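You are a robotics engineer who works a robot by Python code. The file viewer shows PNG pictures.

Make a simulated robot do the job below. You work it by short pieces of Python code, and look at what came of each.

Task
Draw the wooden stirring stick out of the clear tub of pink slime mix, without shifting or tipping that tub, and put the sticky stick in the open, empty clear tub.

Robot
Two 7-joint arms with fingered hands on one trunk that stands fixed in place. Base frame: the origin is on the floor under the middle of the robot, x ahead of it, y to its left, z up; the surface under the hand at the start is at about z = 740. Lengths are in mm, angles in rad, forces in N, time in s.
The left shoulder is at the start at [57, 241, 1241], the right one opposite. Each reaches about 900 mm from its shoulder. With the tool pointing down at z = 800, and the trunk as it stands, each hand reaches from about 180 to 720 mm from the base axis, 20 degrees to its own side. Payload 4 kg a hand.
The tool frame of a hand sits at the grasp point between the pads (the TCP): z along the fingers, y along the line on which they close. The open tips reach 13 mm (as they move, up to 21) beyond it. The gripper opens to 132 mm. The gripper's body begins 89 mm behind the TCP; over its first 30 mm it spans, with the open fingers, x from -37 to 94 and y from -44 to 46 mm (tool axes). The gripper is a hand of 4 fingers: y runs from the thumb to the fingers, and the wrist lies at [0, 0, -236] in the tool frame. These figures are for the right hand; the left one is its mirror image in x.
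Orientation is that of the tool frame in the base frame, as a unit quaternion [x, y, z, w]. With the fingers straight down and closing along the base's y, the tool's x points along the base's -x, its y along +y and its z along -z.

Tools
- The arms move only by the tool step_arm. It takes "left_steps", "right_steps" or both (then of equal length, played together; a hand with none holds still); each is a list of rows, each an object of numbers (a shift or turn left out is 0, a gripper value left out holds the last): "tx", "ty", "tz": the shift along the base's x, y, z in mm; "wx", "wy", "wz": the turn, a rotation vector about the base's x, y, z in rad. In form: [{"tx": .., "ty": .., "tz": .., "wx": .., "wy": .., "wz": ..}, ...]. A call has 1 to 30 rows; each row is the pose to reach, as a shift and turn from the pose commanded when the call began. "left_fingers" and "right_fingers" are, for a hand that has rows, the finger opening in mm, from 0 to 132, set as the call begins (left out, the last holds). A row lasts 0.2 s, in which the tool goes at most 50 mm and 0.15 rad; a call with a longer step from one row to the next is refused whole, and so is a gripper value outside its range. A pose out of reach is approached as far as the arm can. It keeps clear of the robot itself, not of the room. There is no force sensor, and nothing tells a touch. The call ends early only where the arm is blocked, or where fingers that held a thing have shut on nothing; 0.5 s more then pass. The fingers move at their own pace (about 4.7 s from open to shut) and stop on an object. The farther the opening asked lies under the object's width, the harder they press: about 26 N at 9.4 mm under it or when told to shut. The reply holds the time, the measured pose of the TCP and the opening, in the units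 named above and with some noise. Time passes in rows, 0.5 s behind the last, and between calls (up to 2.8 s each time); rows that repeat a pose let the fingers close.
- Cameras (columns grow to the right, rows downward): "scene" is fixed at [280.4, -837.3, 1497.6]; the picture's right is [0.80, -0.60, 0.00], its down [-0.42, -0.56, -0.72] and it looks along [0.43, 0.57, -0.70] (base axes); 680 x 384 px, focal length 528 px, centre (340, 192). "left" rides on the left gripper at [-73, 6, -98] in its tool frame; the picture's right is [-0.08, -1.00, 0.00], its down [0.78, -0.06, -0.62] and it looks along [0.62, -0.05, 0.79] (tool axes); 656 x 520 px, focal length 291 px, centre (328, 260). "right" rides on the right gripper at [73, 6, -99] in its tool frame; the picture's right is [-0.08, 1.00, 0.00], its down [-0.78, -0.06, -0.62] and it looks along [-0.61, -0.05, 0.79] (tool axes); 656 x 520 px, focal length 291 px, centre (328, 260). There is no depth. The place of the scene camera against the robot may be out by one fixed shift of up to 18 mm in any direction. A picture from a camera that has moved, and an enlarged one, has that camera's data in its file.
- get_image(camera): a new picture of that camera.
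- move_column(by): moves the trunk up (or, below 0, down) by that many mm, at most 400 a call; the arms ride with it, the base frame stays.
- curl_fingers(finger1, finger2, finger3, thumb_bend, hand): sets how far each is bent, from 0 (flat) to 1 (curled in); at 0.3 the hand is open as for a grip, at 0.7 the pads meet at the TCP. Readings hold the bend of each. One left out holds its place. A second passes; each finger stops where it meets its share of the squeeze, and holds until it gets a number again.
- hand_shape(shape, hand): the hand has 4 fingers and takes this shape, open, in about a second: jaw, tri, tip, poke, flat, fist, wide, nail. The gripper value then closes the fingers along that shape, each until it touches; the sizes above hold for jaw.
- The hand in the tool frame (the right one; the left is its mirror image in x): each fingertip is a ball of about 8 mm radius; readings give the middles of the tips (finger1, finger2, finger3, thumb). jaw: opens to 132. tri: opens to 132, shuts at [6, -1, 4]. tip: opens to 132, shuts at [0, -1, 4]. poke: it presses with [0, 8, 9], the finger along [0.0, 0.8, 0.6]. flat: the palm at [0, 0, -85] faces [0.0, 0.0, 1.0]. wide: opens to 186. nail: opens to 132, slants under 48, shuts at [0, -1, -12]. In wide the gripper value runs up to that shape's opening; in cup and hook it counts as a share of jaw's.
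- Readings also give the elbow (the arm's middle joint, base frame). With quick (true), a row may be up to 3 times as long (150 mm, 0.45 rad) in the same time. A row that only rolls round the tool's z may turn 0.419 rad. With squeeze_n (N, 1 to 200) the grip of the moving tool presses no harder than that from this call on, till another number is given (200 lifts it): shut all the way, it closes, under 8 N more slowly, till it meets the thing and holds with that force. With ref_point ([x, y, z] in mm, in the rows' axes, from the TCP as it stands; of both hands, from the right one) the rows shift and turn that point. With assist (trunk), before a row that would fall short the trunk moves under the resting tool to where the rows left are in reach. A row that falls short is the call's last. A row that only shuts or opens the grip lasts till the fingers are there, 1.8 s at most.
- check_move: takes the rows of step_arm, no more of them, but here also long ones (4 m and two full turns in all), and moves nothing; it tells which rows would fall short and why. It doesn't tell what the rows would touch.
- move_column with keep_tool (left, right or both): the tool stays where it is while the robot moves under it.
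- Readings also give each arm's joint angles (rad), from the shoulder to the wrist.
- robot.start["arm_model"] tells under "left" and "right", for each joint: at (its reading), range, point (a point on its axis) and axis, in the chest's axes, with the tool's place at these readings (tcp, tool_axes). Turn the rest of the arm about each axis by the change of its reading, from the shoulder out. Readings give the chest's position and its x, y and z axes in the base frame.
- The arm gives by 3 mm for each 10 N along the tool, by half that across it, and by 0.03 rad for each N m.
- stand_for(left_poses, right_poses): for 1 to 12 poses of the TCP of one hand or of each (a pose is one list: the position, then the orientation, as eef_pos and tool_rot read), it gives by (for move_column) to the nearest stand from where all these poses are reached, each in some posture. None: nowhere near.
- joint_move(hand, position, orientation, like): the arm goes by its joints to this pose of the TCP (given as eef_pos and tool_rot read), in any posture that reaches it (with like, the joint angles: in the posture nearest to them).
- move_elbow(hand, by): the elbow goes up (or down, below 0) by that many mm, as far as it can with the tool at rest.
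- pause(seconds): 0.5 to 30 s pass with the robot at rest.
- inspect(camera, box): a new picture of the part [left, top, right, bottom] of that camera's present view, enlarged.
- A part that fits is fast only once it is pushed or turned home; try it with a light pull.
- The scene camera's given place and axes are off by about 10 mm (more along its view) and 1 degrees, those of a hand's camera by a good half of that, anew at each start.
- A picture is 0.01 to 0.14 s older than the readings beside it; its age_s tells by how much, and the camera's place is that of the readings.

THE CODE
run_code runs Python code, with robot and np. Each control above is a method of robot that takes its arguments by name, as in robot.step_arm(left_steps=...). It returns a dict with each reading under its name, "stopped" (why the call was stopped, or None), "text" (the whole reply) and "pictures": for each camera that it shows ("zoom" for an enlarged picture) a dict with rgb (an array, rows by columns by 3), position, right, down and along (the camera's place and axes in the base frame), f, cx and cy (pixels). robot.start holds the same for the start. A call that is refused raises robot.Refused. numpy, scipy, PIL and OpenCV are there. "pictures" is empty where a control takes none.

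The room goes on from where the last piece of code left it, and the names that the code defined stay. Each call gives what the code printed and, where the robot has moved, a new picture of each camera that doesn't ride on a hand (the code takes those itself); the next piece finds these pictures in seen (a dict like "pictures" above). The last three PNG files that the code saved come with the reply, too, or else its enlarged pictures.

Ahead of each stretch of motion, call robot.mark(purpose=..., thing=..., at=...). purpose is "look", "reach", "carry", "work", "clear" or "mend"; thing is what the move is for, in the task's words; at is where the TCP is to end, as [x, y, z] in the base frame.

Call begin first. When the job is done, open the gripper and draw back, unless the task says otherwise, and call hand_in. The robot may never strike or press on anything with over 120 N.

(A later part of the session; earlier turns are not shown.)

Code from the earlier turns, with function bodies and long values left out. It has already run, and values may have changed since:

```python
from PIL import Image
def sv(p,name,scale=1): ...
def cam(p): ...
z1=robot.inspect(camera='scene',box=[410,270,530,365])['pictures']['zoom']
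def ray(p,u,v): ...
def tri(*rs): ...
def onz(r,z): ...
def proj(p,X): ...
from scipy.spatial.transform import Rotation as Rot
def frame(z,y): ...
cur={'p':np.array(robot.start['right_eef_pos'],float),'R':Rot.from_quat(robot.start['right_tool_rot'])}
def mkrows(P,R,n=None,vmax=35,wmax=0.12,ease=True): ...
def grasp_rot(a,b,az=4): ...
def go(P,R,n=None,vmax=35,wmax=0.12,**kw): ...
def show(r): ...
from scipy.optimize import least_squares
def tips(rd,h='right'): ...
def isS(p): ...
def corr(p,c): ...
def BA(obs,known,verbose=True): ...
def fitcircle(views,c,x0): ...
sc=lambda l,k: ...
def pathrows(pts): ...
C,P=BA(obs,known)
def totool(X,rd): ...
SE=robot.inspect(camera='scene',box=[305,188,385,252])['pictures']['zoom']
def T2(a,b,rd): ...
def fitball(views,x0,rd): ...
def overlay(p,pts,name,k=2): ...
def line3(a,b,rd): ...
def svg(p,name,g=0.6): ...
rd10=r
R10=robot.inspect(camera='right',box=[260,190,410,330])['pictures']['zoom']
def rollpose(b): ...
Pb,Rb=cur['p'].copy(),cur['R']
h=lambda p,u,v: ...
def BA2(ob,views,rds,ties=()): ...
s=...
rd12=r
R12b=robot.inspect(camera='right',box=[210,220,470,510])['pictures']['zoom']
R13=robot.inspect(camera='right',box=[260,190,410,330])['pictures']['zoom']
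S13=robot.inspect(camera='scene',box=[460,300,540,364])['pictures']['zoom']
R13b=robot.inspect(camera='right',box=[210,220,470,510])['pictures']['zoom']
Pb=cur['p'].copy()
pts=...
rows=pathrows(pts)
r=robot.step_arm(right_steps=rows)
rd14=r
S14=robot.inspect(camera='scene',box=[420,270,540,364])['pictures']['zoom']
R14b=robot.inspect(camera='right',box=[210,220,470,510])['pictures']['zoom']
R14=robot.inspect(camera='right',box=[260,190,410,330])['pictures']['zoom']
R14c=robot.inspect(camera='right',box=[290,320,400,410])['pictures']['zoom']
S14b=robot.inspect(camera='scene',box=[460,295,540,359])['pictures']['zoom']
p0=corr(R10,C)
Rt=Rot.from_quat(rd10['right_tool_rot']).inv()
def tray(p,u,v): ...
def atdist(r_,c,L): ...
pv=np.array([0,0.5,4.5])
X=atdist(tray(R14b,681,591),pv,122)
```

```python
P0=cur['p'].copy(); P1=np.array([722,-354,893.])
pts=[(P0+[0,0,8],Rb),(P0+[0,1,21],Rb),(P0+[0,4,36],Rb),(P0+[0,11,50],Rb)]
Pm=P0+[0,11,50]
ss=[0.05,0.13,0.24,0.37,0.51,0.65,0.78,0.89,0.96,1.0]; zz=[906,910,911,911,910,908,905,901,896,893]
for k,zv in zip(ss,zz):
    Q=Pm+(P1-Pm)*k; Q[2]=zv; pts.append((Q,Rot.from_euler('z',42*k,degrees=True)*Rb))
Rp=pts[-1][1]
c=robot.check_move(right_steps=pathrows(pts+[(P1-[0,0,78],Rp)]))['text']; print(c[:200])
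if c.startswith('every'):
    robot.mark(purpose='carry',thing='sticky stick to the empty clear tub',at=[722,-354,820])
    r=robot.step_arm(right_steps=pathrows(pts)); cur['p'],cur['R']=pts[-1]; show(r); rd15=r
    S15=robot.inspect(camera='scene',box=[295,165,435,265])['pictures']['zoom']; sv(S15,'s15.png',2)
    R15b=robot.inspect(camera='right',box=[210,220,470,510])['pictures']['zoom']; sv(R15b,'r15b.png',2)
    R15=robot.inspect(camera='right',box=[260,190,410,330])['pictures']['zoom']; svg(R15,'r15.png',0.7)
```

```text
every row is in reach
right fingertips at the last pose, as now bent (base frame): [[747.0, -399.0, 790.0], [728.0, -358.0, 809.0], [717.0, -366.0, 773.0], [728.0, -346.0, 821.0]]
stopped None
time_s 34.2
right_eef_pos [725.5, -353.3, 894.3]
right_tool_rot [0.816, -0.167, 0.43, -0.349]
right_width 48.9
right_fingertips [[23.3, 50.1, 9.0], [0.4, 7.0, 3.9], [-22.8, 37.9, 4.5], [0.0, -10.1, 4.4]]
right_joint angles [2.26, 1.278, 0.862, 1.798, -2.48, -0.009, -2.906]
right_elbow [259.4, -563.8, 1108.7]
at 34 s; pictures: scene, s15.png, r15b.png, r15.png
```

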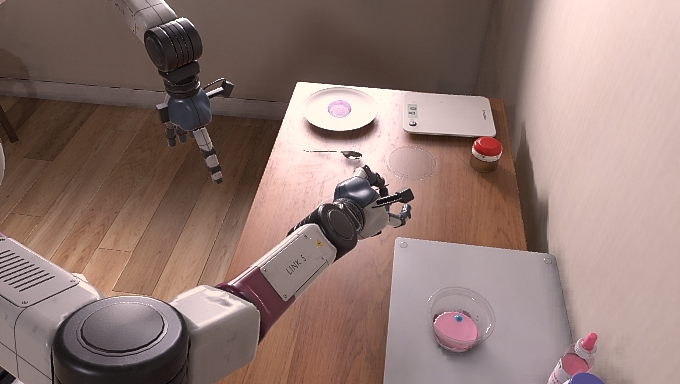

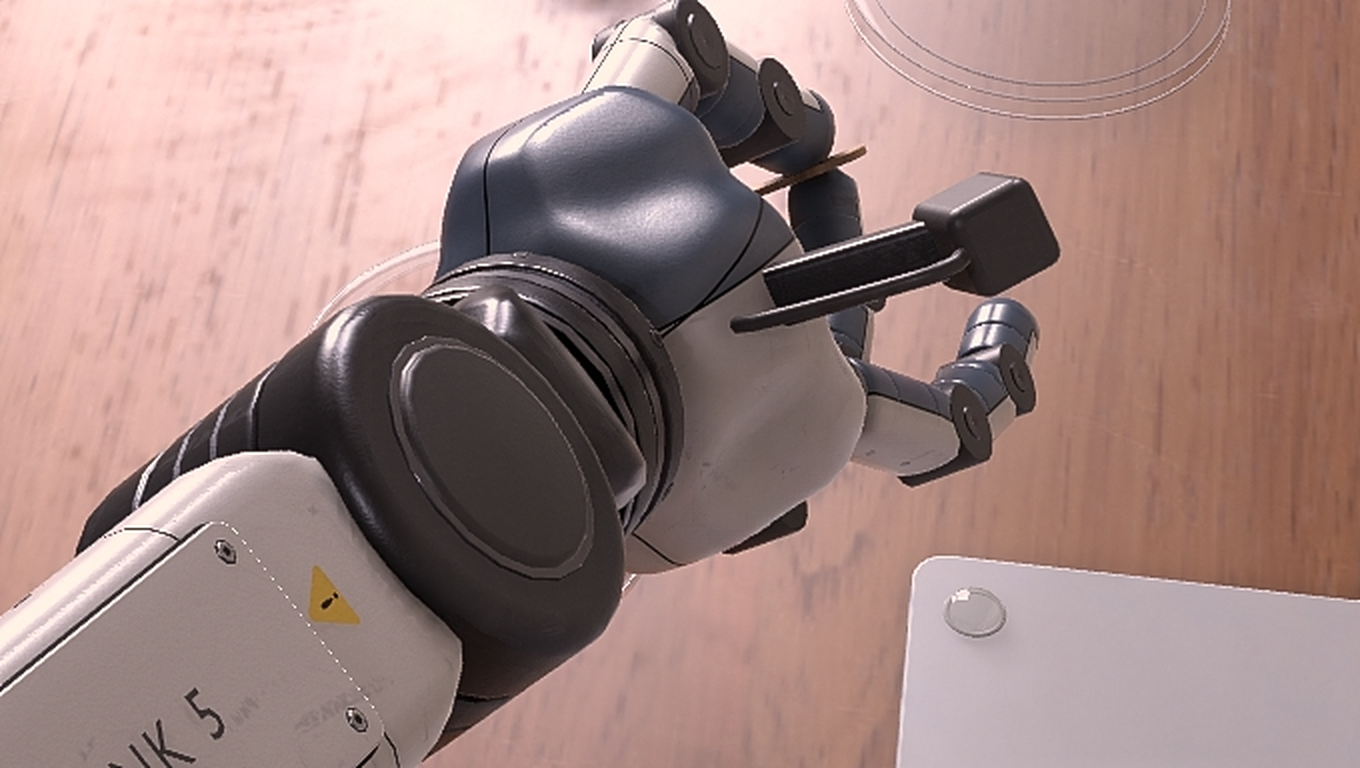

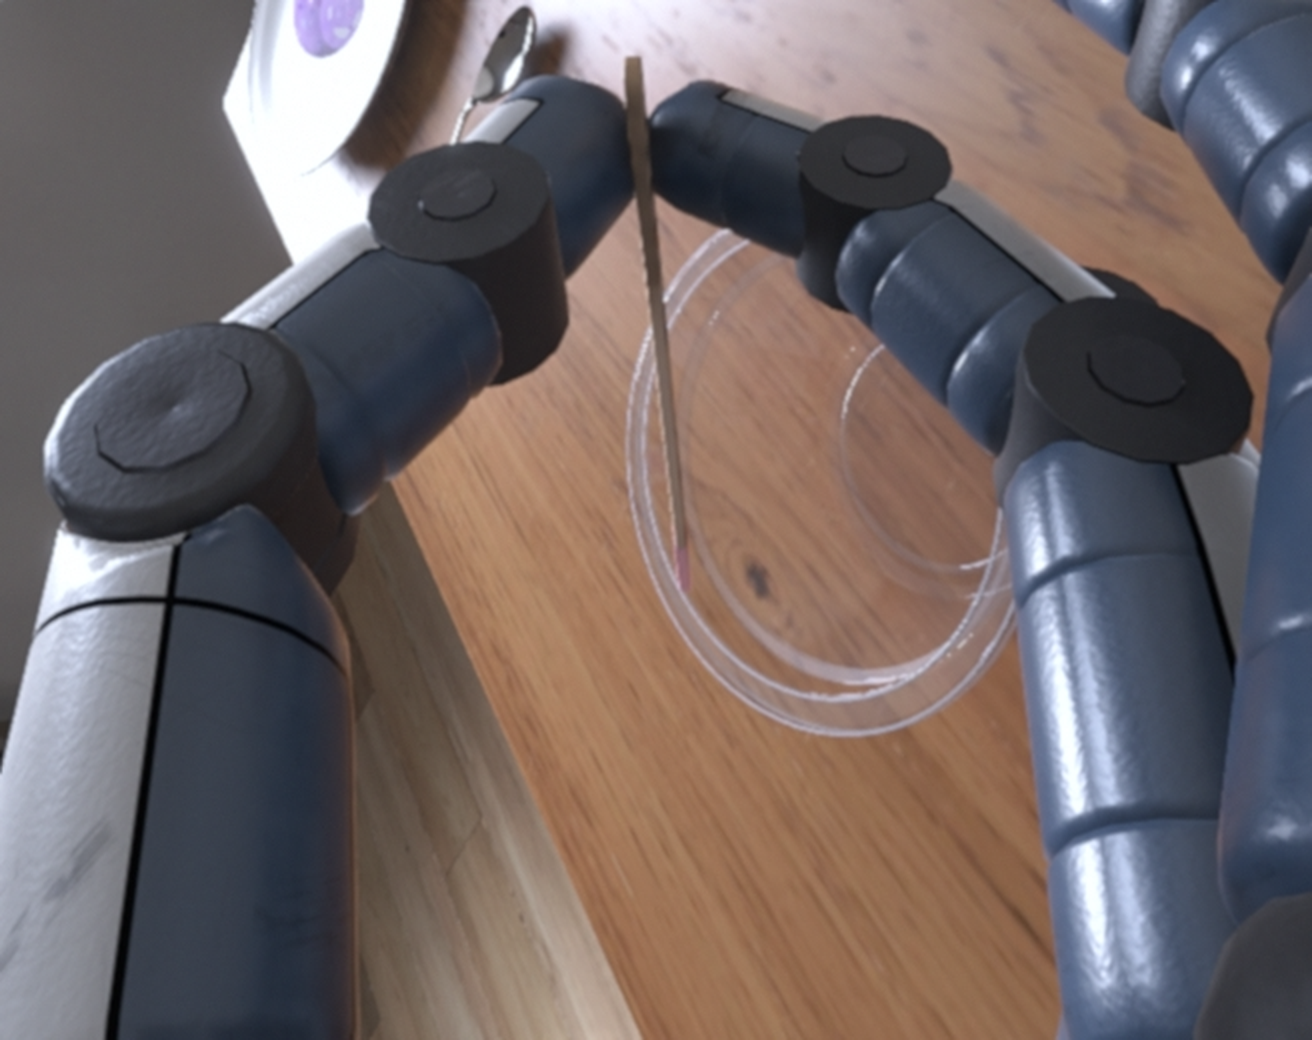

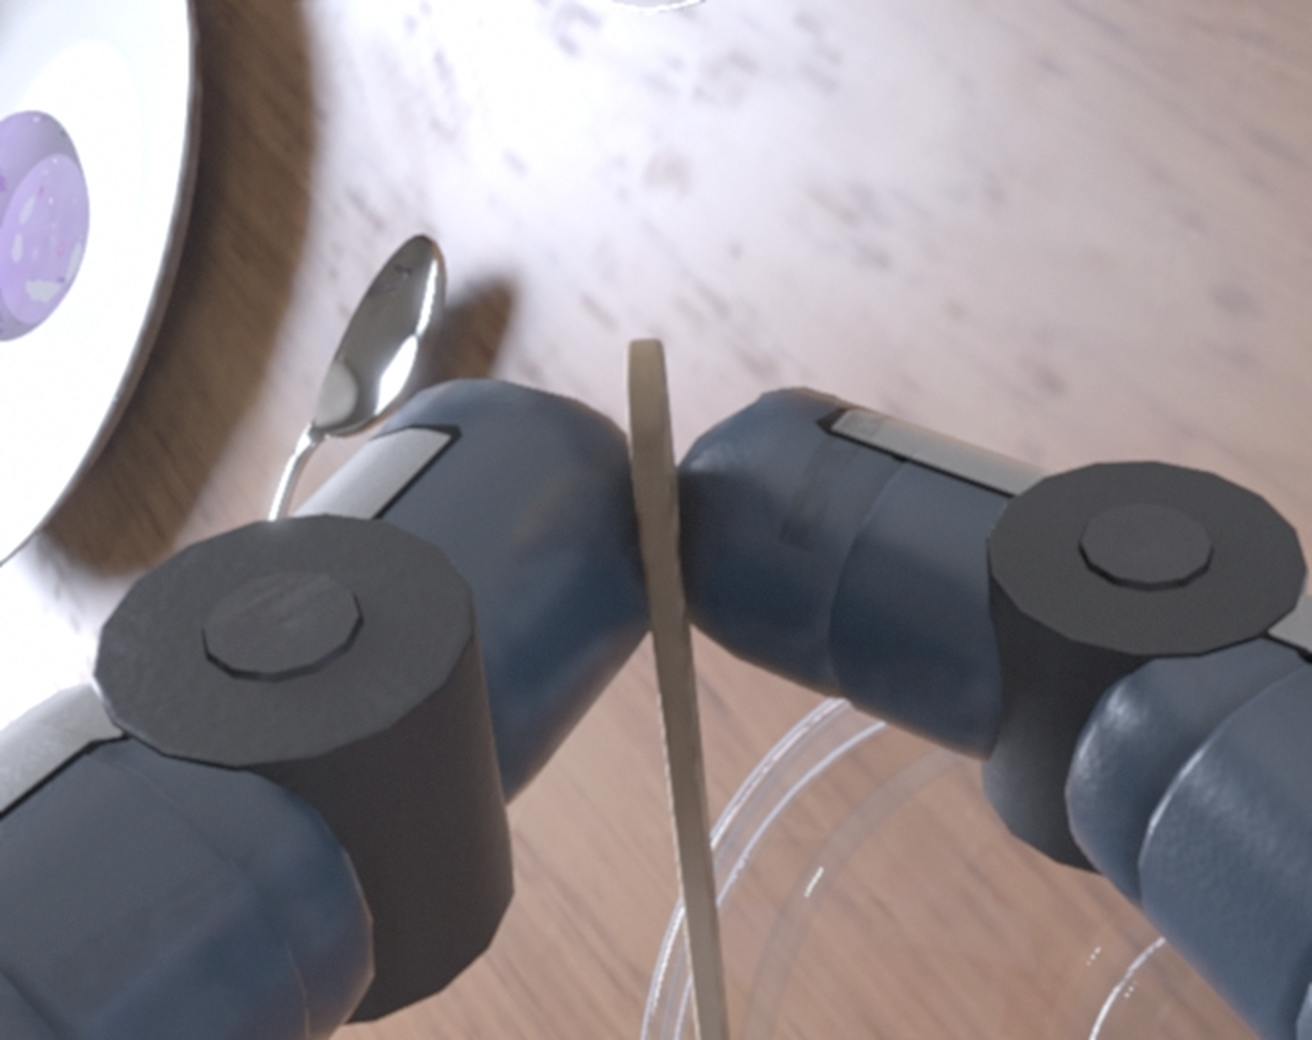

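```python
def rimfit(p,rd,pts,rad=None,x0=(0,0,0)):
    R=Rot.from_quat(rd['right_tool_rot']); T=np.array(rd['right_eef_pos'])
    rs=[(T+R.apply(o),R.apply(d)) for o,d in (tray(p,*uv) for uv in pts)]
    def res(x):
        return [np.hypot(*(onz(r_,x[2])[:2]-x[:2]))-rad for r_ in rs]
    q=least_squares(res,x0); return q.x,np.abs(q.fun).max().round(2)
# inner rim edge from the scene camera
pe=[(357,330),(385,230),(470,157),(660,110),(870,165),(969,335),(930,440),(820,522),(665,551),(500,518),(390,430)]
Xs=np.array([onz(ray(corr(SE,C),u/2,v/2),800) for u,v in pe]); q=least_squares(lambda x:np.hypot(*(Xs[:,:2]-x[:2]).T)-x[2],[690,-290,48]); print('scene inner',q.x,np.abs(q.fun).max()); ri=q.x[2]
print('empty',rimfit(R15b,rd15,[(748,242),(700,281),(670,330),(648,440),(662,535),(710,628),(770,681),(840,699),(900,684),(960,629),(990,565),(1001,515)],ri,[690,-290,800]))
print('slime14',rimfit(R14b,rd14,[(690,300),(735,315),(800,385),(848,490),(867,610),(858,740),(815,840),(715,900),(620,860),(540,760),(497,580),(510,440)],ri,[710,-575,800]))
print('slime12',rimfit(R12b,rd12,[(580,252),(690,335),(745,470),(768,620),(755,780),(700,885),(590,937),(480,885),(415,770),(388,580)],ri,[710,-575,800]))
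R_=Rot.from_quat(rd15['right_tool_rot']);T_=np.array(rd15['right_eef_pos'])
tipT=atdist(tray(R15b,686,591),pv,122)+[0,0,2]
tipW=T_+R_.apply(tipT); pvW=T_+R_.apply(pv); dW=(tipW-pvW)/122
print('tip',tipW,'pinch',pvW,'slope',np.degrees(np.arcsin(-dW[2])),'dir',dW*100)
pv12=np.array(rd12['right_eef_pos'])+Rot.from_quat(rd12['right_tool_rot']).apply(pv+[0,1,0]); print('pinch at rest in slime tub',pv12, 'cmd off',T_-cur['p'])
```

```text
scene inner [ 693.4 -293.4   47.7] 0.8038483168079011
empty (array([ 694.9, -291.6,  794.3]), np.float64(0.34))
slime14 (array([ 707.2, -574.5,  795.4]), np.float64(0.94))
slime12 (array([ 706. , -575. ,  797.5]), np.float64(1.19))
tip [ 669.3 -277.8  815.6] pinch [ 729.2 -351.7  892.2] slope 38.88382730309828 dir [-49.1  60.6 -62.8]
pinch at rest in slime tub [ 711.  -645.7  817. ] cmd off [3.5 0.7 1.3]
at 34 s; pictures: none, as the robot has not moved
```

```python
Ec=np.array([694.6,-292.1]); hd=dW[:2]/np.linalg.norm(dW[:2])
axis=np.cross([hd[0],hd[1],0],[0,0,1])   # positive turn raises the tip
Rf=Rot.from_rotvec(axis*np.radians(2.6))*cur['R']
pinchW=np.r_[Ec-71.5*hd,818.0]
off=T_-cur['p']
Pf=pinchW-Rf.apply(pv)-np.array([3,0.3,1.0])
print(Pf,'tip',pinchW+Rf.apply(tipT-pv))
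robot.mark(purpose='carry',thing='sticky stick into the empty clear tub',at=[float(v) for v in Pf])
r=go(Pf,Rf,n=9)
if r:
    rd16=r
    S16=robot.inspect(camera='scene',box=[295,175,435,275])['pictures']['zoom']; sv(S16,'s16.png',2)
    R16b=robot.inspect(camera='right',box=[210,220,470,510])['pictures']['zoom']; sv(R16b,'r16b.png',2)
    R16=robot.inspect(camera='right',box=[260,260,410,420])['pictures']['zoom']; sv(R16,'r16.png',2)
```

```text
[ 732.9 -349.7  819. ] tip [ 679.2 -269.6  746. ]
stopped None
time_s 36.2
right_eef_pos [734.9, -350.5, 820.6]
right_tool_rot [0.816, -0.182, 0.417, -0.358]
right_width 48.9
right_fingertips [[23.3, 50.1, 9.0], [0.4, 7.0, 3.9], [-22.8, 37.9, 4.5], [0.0, -10.1, 4.4]]
right_joint angles [1.71, 1.234, 1.333, 1.669, -2.532, 0.024, -2.95]
right_elbow [275.8, -555.3, 1049.8]
at 36 s; pictures: scene, s16.png, r16b.png, r16.png
```

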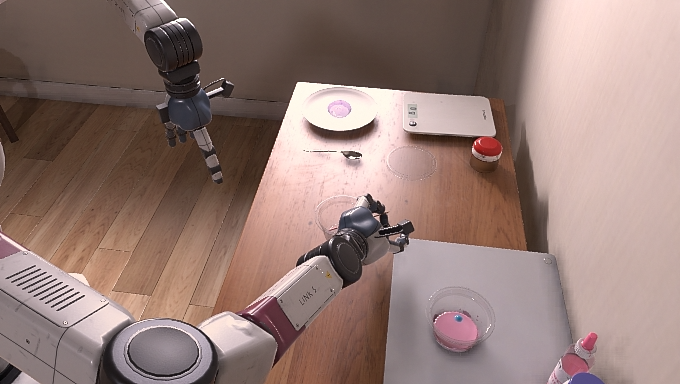

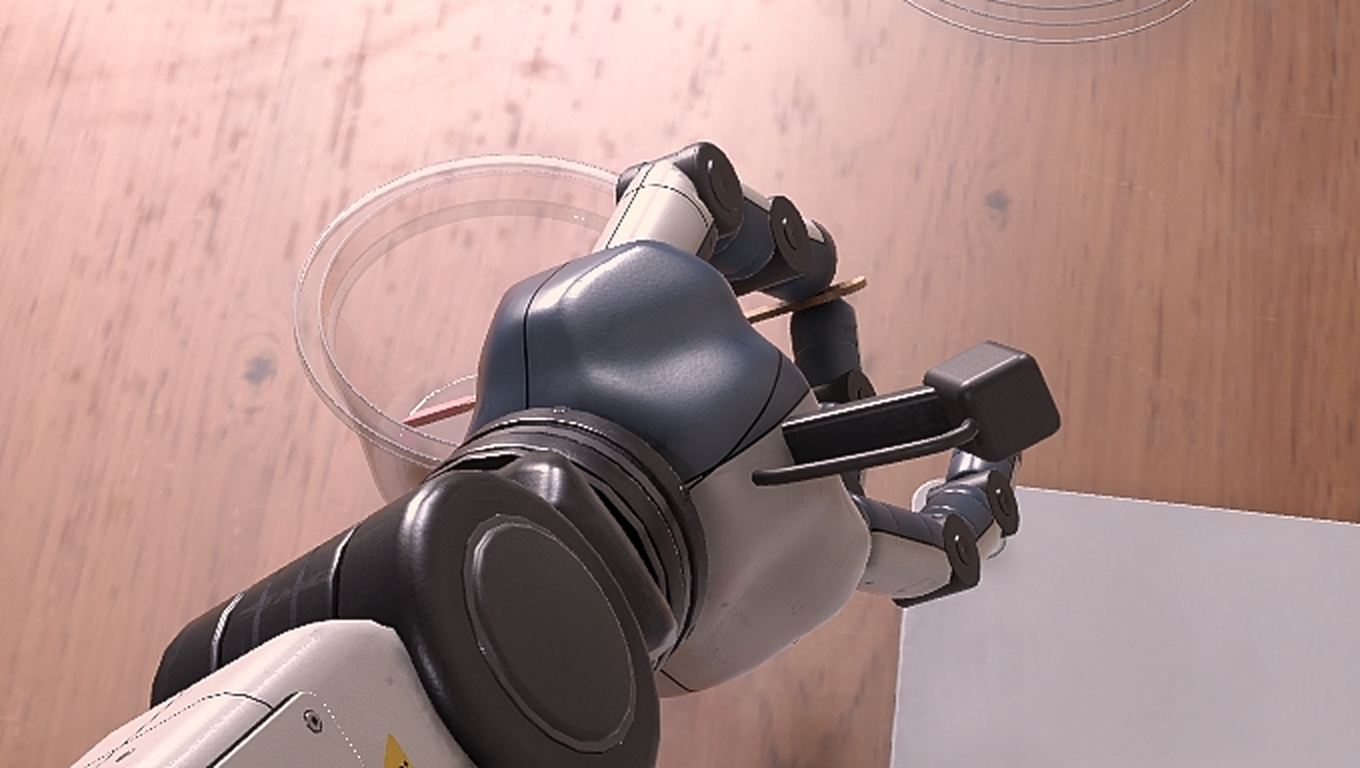

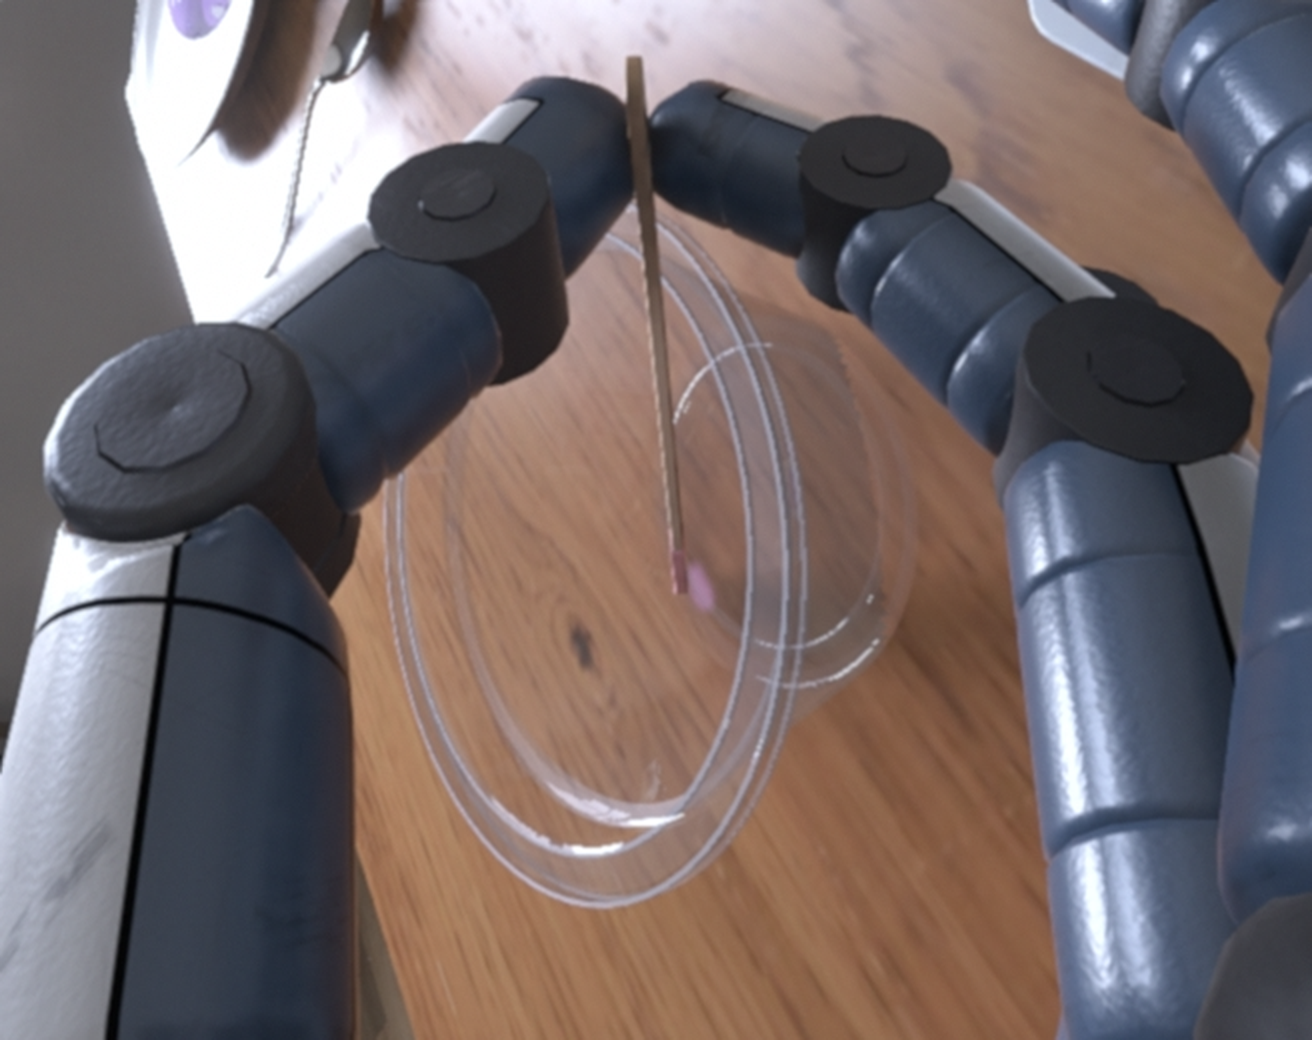

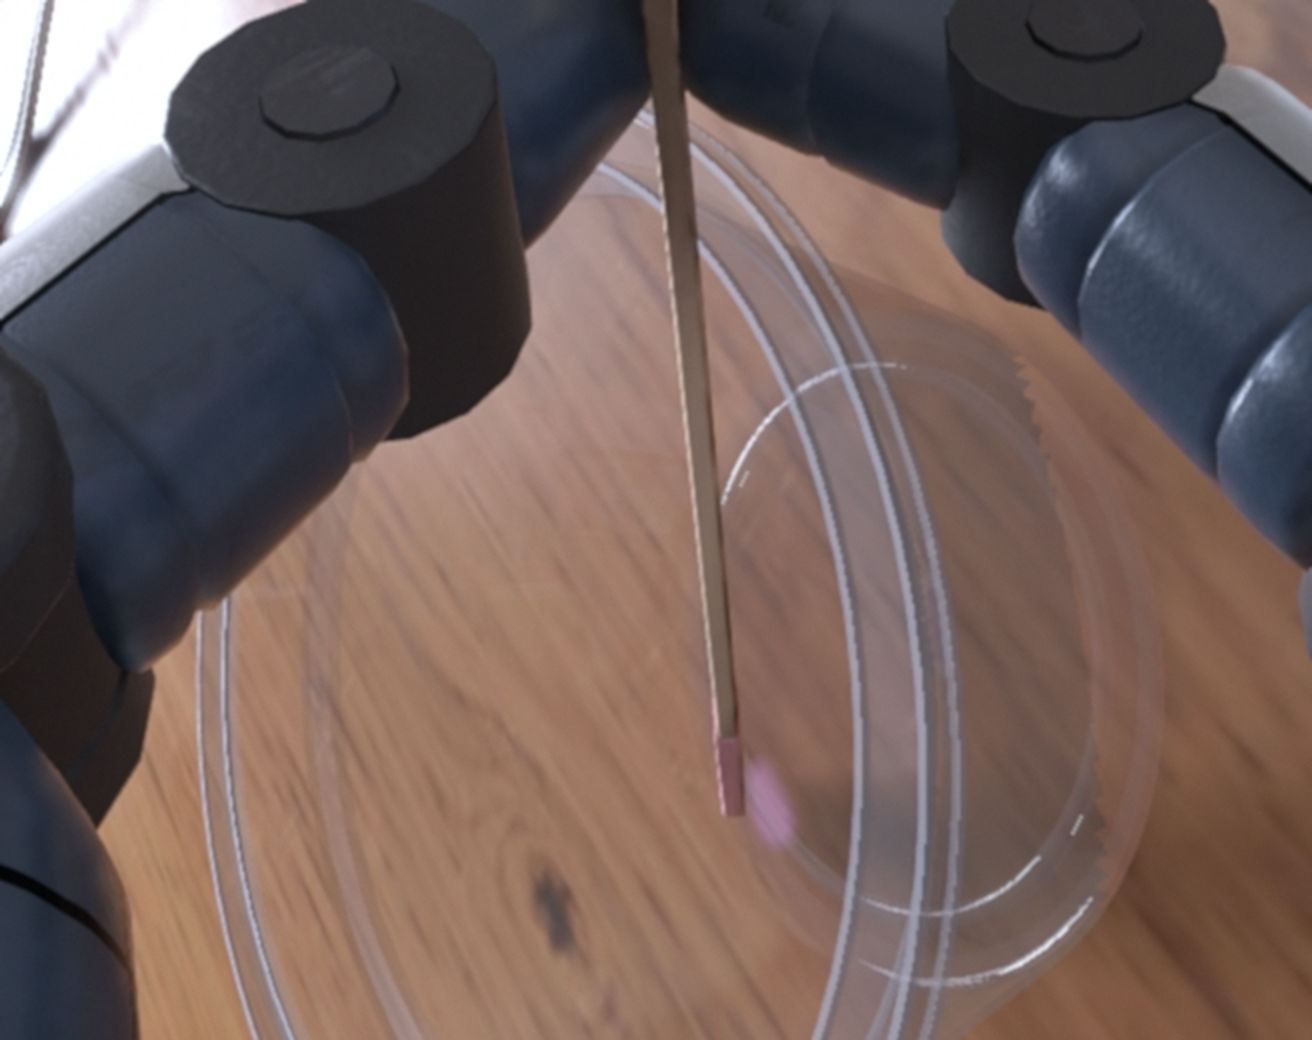

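```python
zt=cur['R'].apply([0,0,1]); Pend=cur['p']-110*zt+[0,0,70]
robot.mark(purpose='clear',thing='sticky stick in the empty clear tub',at=[float(v) for v in Pend])
r=robot.curl_fingers(finger2=0.55,thumb_bend=0.55,hand='right'); show(r); rd17=r
R17b=robot.inspect(camera='right',box=[210,220,470,510])['pictures']['zoom']; sv(R17b,'r17b.png',2)
S17=robot.inspect(camera='scene',box=[295,175,435,275])['pictures']['zoom']; sv(S17,'s17.png',2)
back=[(cur['p']-a*zt+[0,0,b],cur['R']) for a,b in ((3,0),(9,0),(18,0),(30,2),(45,8),(62,19),(79,34),(94,50),(105,63),(110,70))]
print(robot.check_move(right_steps=pathrows(back))['text'])
```

```text
stopped None
time_s 37.5
right_eef_pos [734.7, -350.3, 821.0]
right_tool_rot [0.816, -0.182, 0.417, -0.358]
right_width 54.9
right_fingertips [[23.3, 50.1, 9.0], [0.1, 12.2, 4.1], [-22.8, 37.9, 4.5], [0.0, -16.5, 2.9]]
right_joint angles [1.71, 1.234, 1.333, 1.67, -2.532, 0.024, -2.95]
right_elbow [275.8, -555.3, 1049.8]
right hand would fall short: row 8, 9, 10 (row 8: joint 1, 5 at its end (1 is at the shoulder); short by 7.0 mm and 0.0 rad; another posture of the arm reaches the last pose; with assist the robot looks for a place from which the rows are in reach)
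right fingertips at the last pose, as now bent (base frame): [[667.0, -445.0, 900.0], [650.0, -408.0, 917.0], [637.0, -411.0, 885.0], [649.0, -389.0, 938.0]]
at 38 s; pictures: scene, r17b.png, s17.png
```

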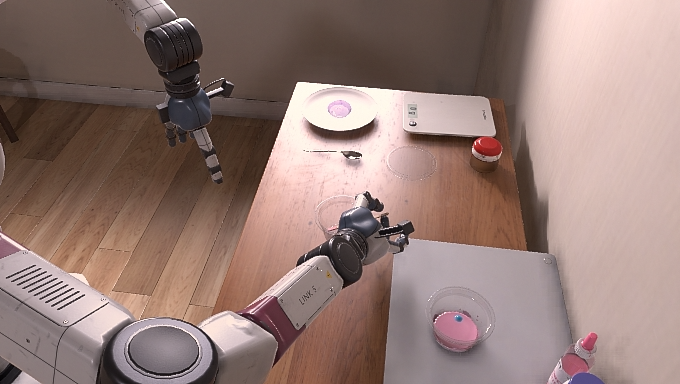

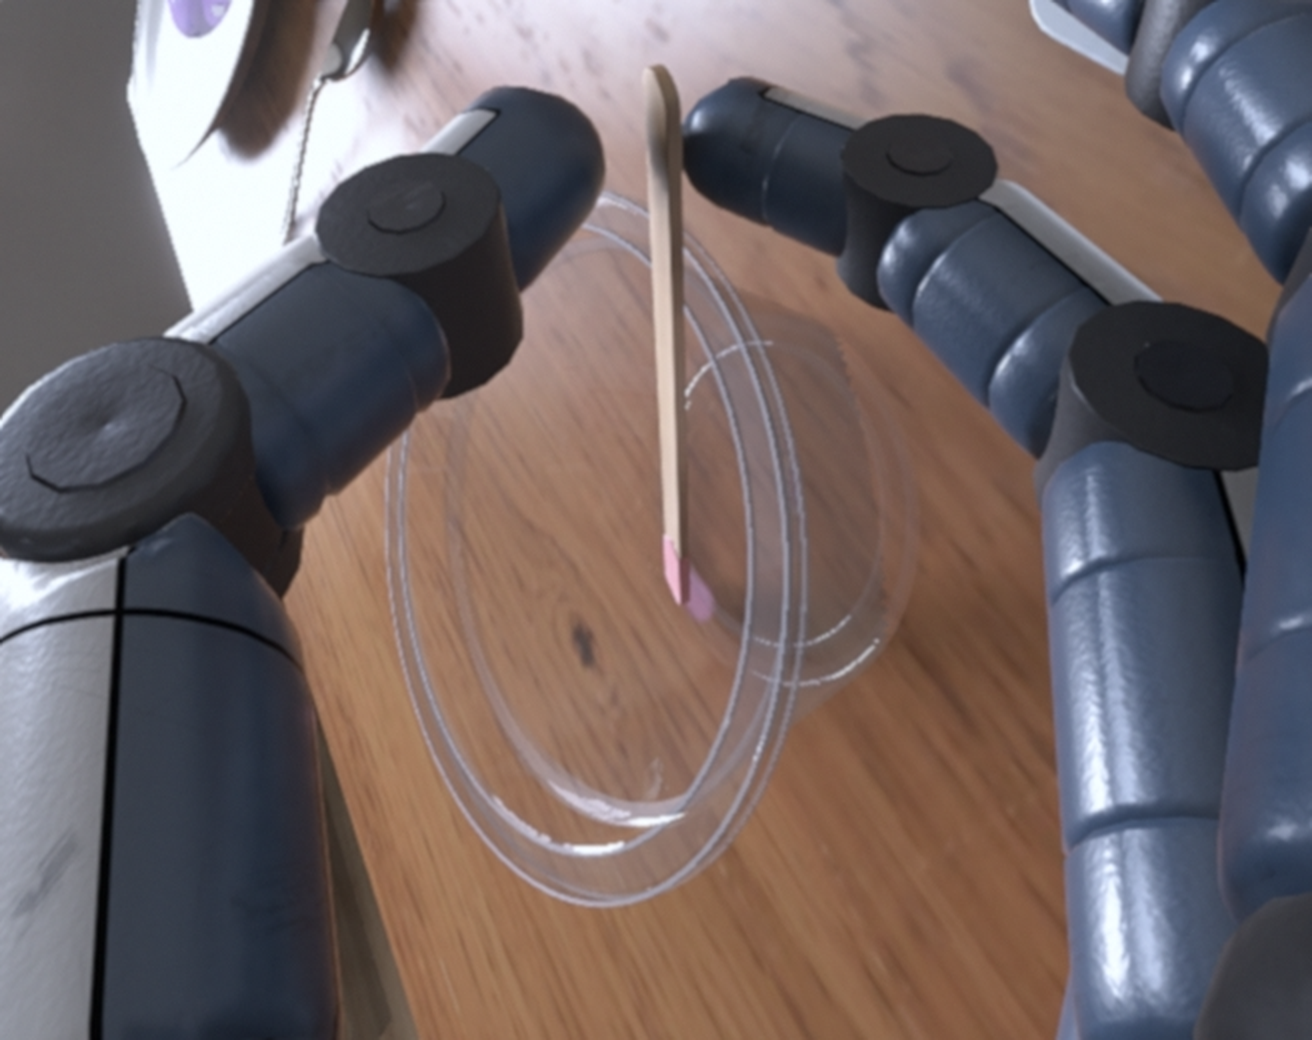

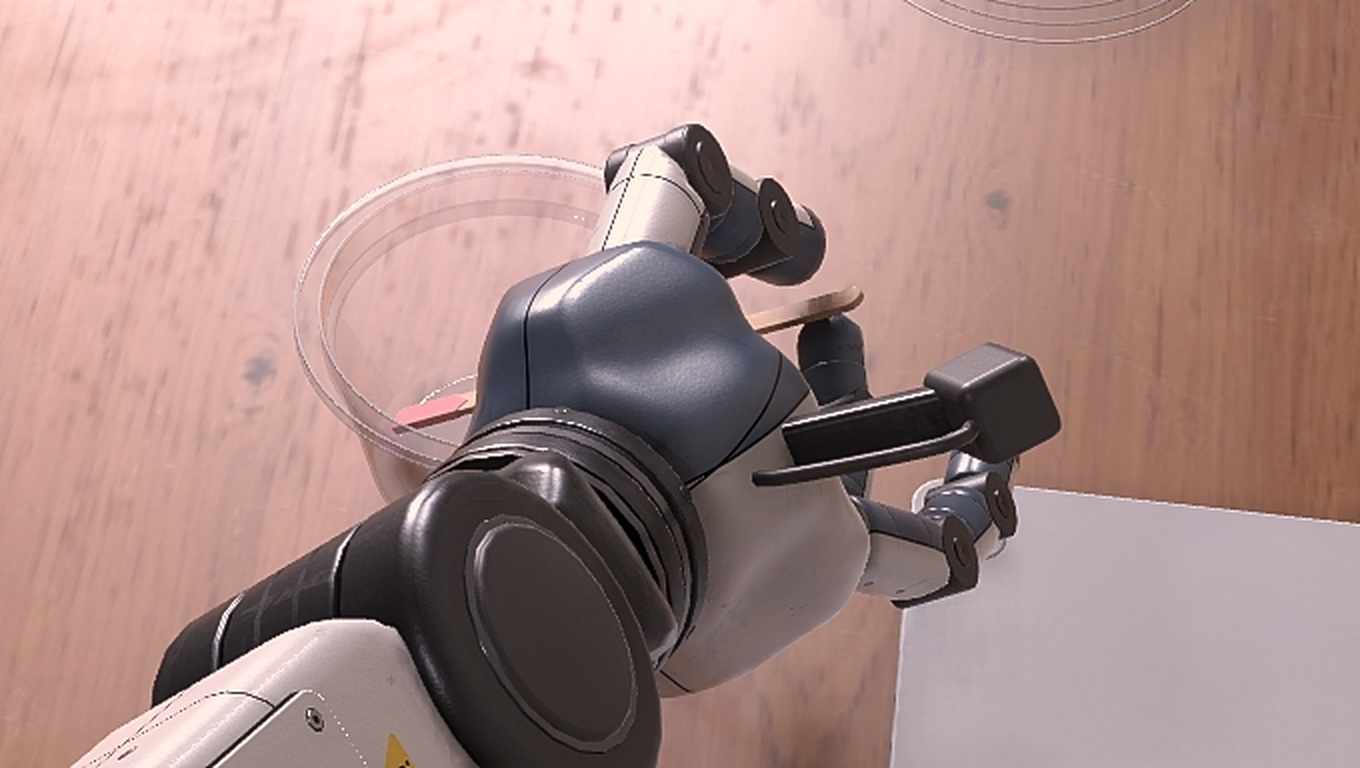

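```python
back=[(cur['p']-a*zt+[0,-c_,b],cur['R']) for a,b,c_ in ((0,0,0),(0,0,0),(2,0,0),(7,0,0),(16,0,0),(28,1,1),(41,6,8),(52,15,21),(60,27,38),(65,39,55),(68,48,68),(69,53,75))]
c=robot.check_move(right_steps=pathrows(back))['text']; print(c,back[-1][0])
if c.startswith('every'):
    robot.mark(purpose='clear',thing='sticky stick in the empty clear tub',at=[float(v) for v in back[-1][0]])
    r=robot.step_arm(right_steps=pathrows(back),squeeze_n=200); cur['p']=back[-1][0]; show(r)
    F1=robot.inspect(camera='scene',box=[290,130,450,260])['pictures']['zoom']; sv(F1,'f1.png',2)
    F2=robot.inspect(camera='scene',box=[410,270,530,365])['pictures']['zoom']
    Image.fromarray(np.hstack([z1['rgb'],F2['rgb']]).astype(np.uint8)).save('f2.png')
    F3=robot.get_image(camera='right')['pictures']['right']; sv(F3,'f3.png',1.5)
```

```text
every row is in reach
right fingertips at the last pose, as now bent (base frame): [[701.0, -501.0, 869.0], [683.0, -464.0, 885.0], [670.0, -467.0, 854.0], [682.0, -445.0, 907.0]] [ 676.7 -456.7  896. ]
stopped None
time_s 40.4
right_eef_pos [680.0, -457.2, 895.8]
right_tool_rot [0.815, -0.181, 0.416, -0.361]
right_width 61.4
right_fingertips [[23.0, 38.1, 5.2], [-0.2, 33.3, 4.8], [-22.8, 37.9, 4.5], [0.1, -33.7, 3.4]]
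right_joint angles [2.873, 1.337, 0.129, 1.684, -2.745, 0.312, -2.599]
right_elbow [210.0, -573.4, 1138.3]
at 40 s; pictures: scene, f1.png, f2.png, f3.png
```

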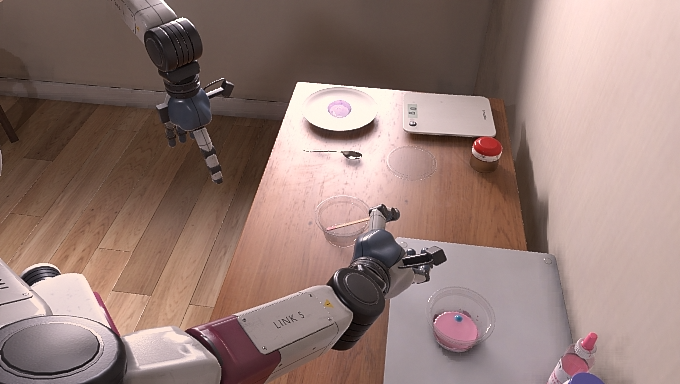

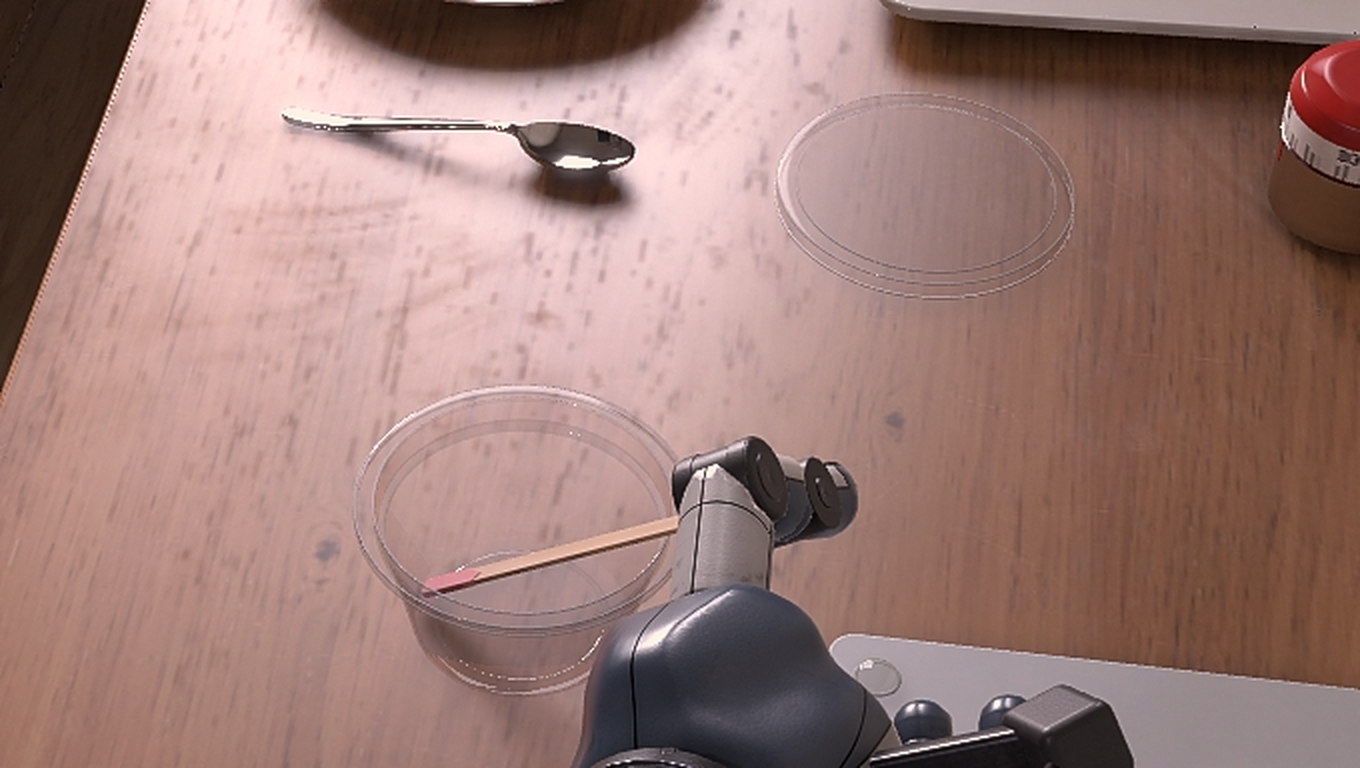

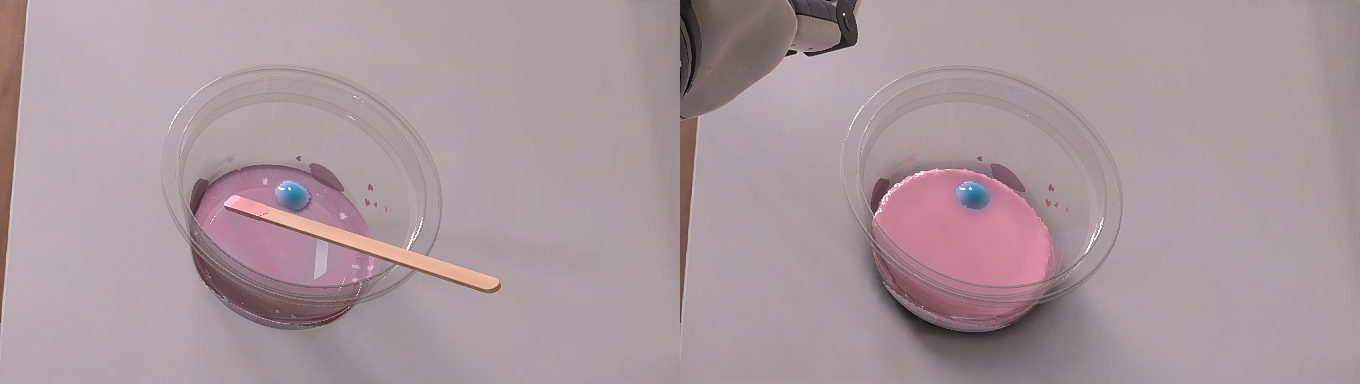

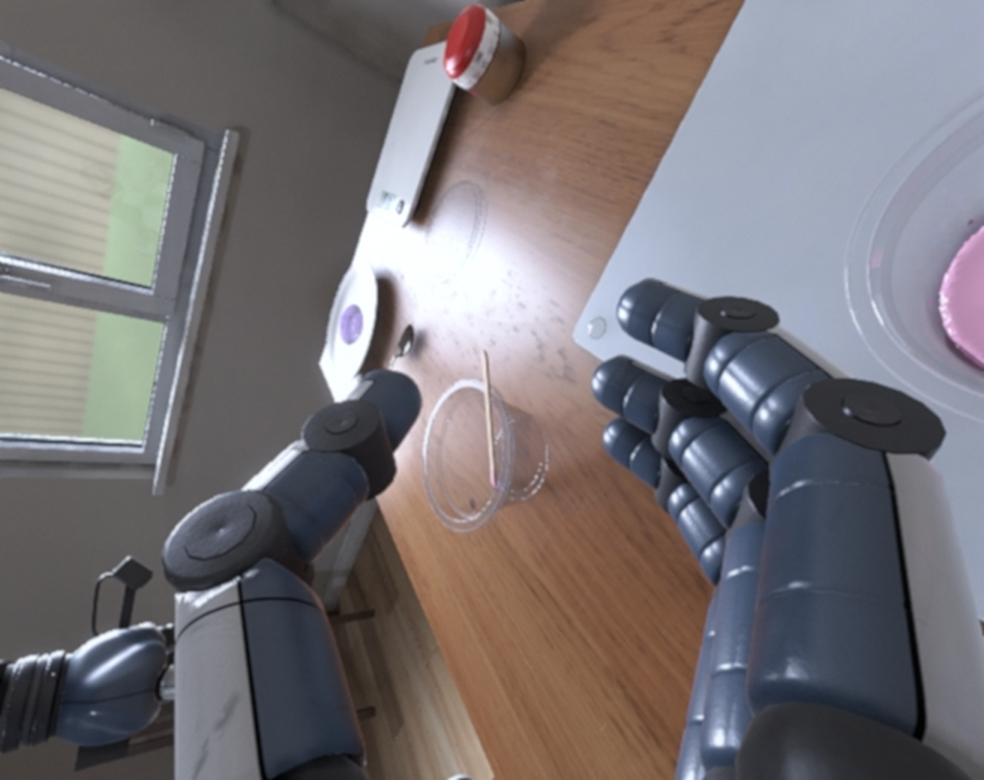

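Request:
hand_in()

```text
Handed in.
```

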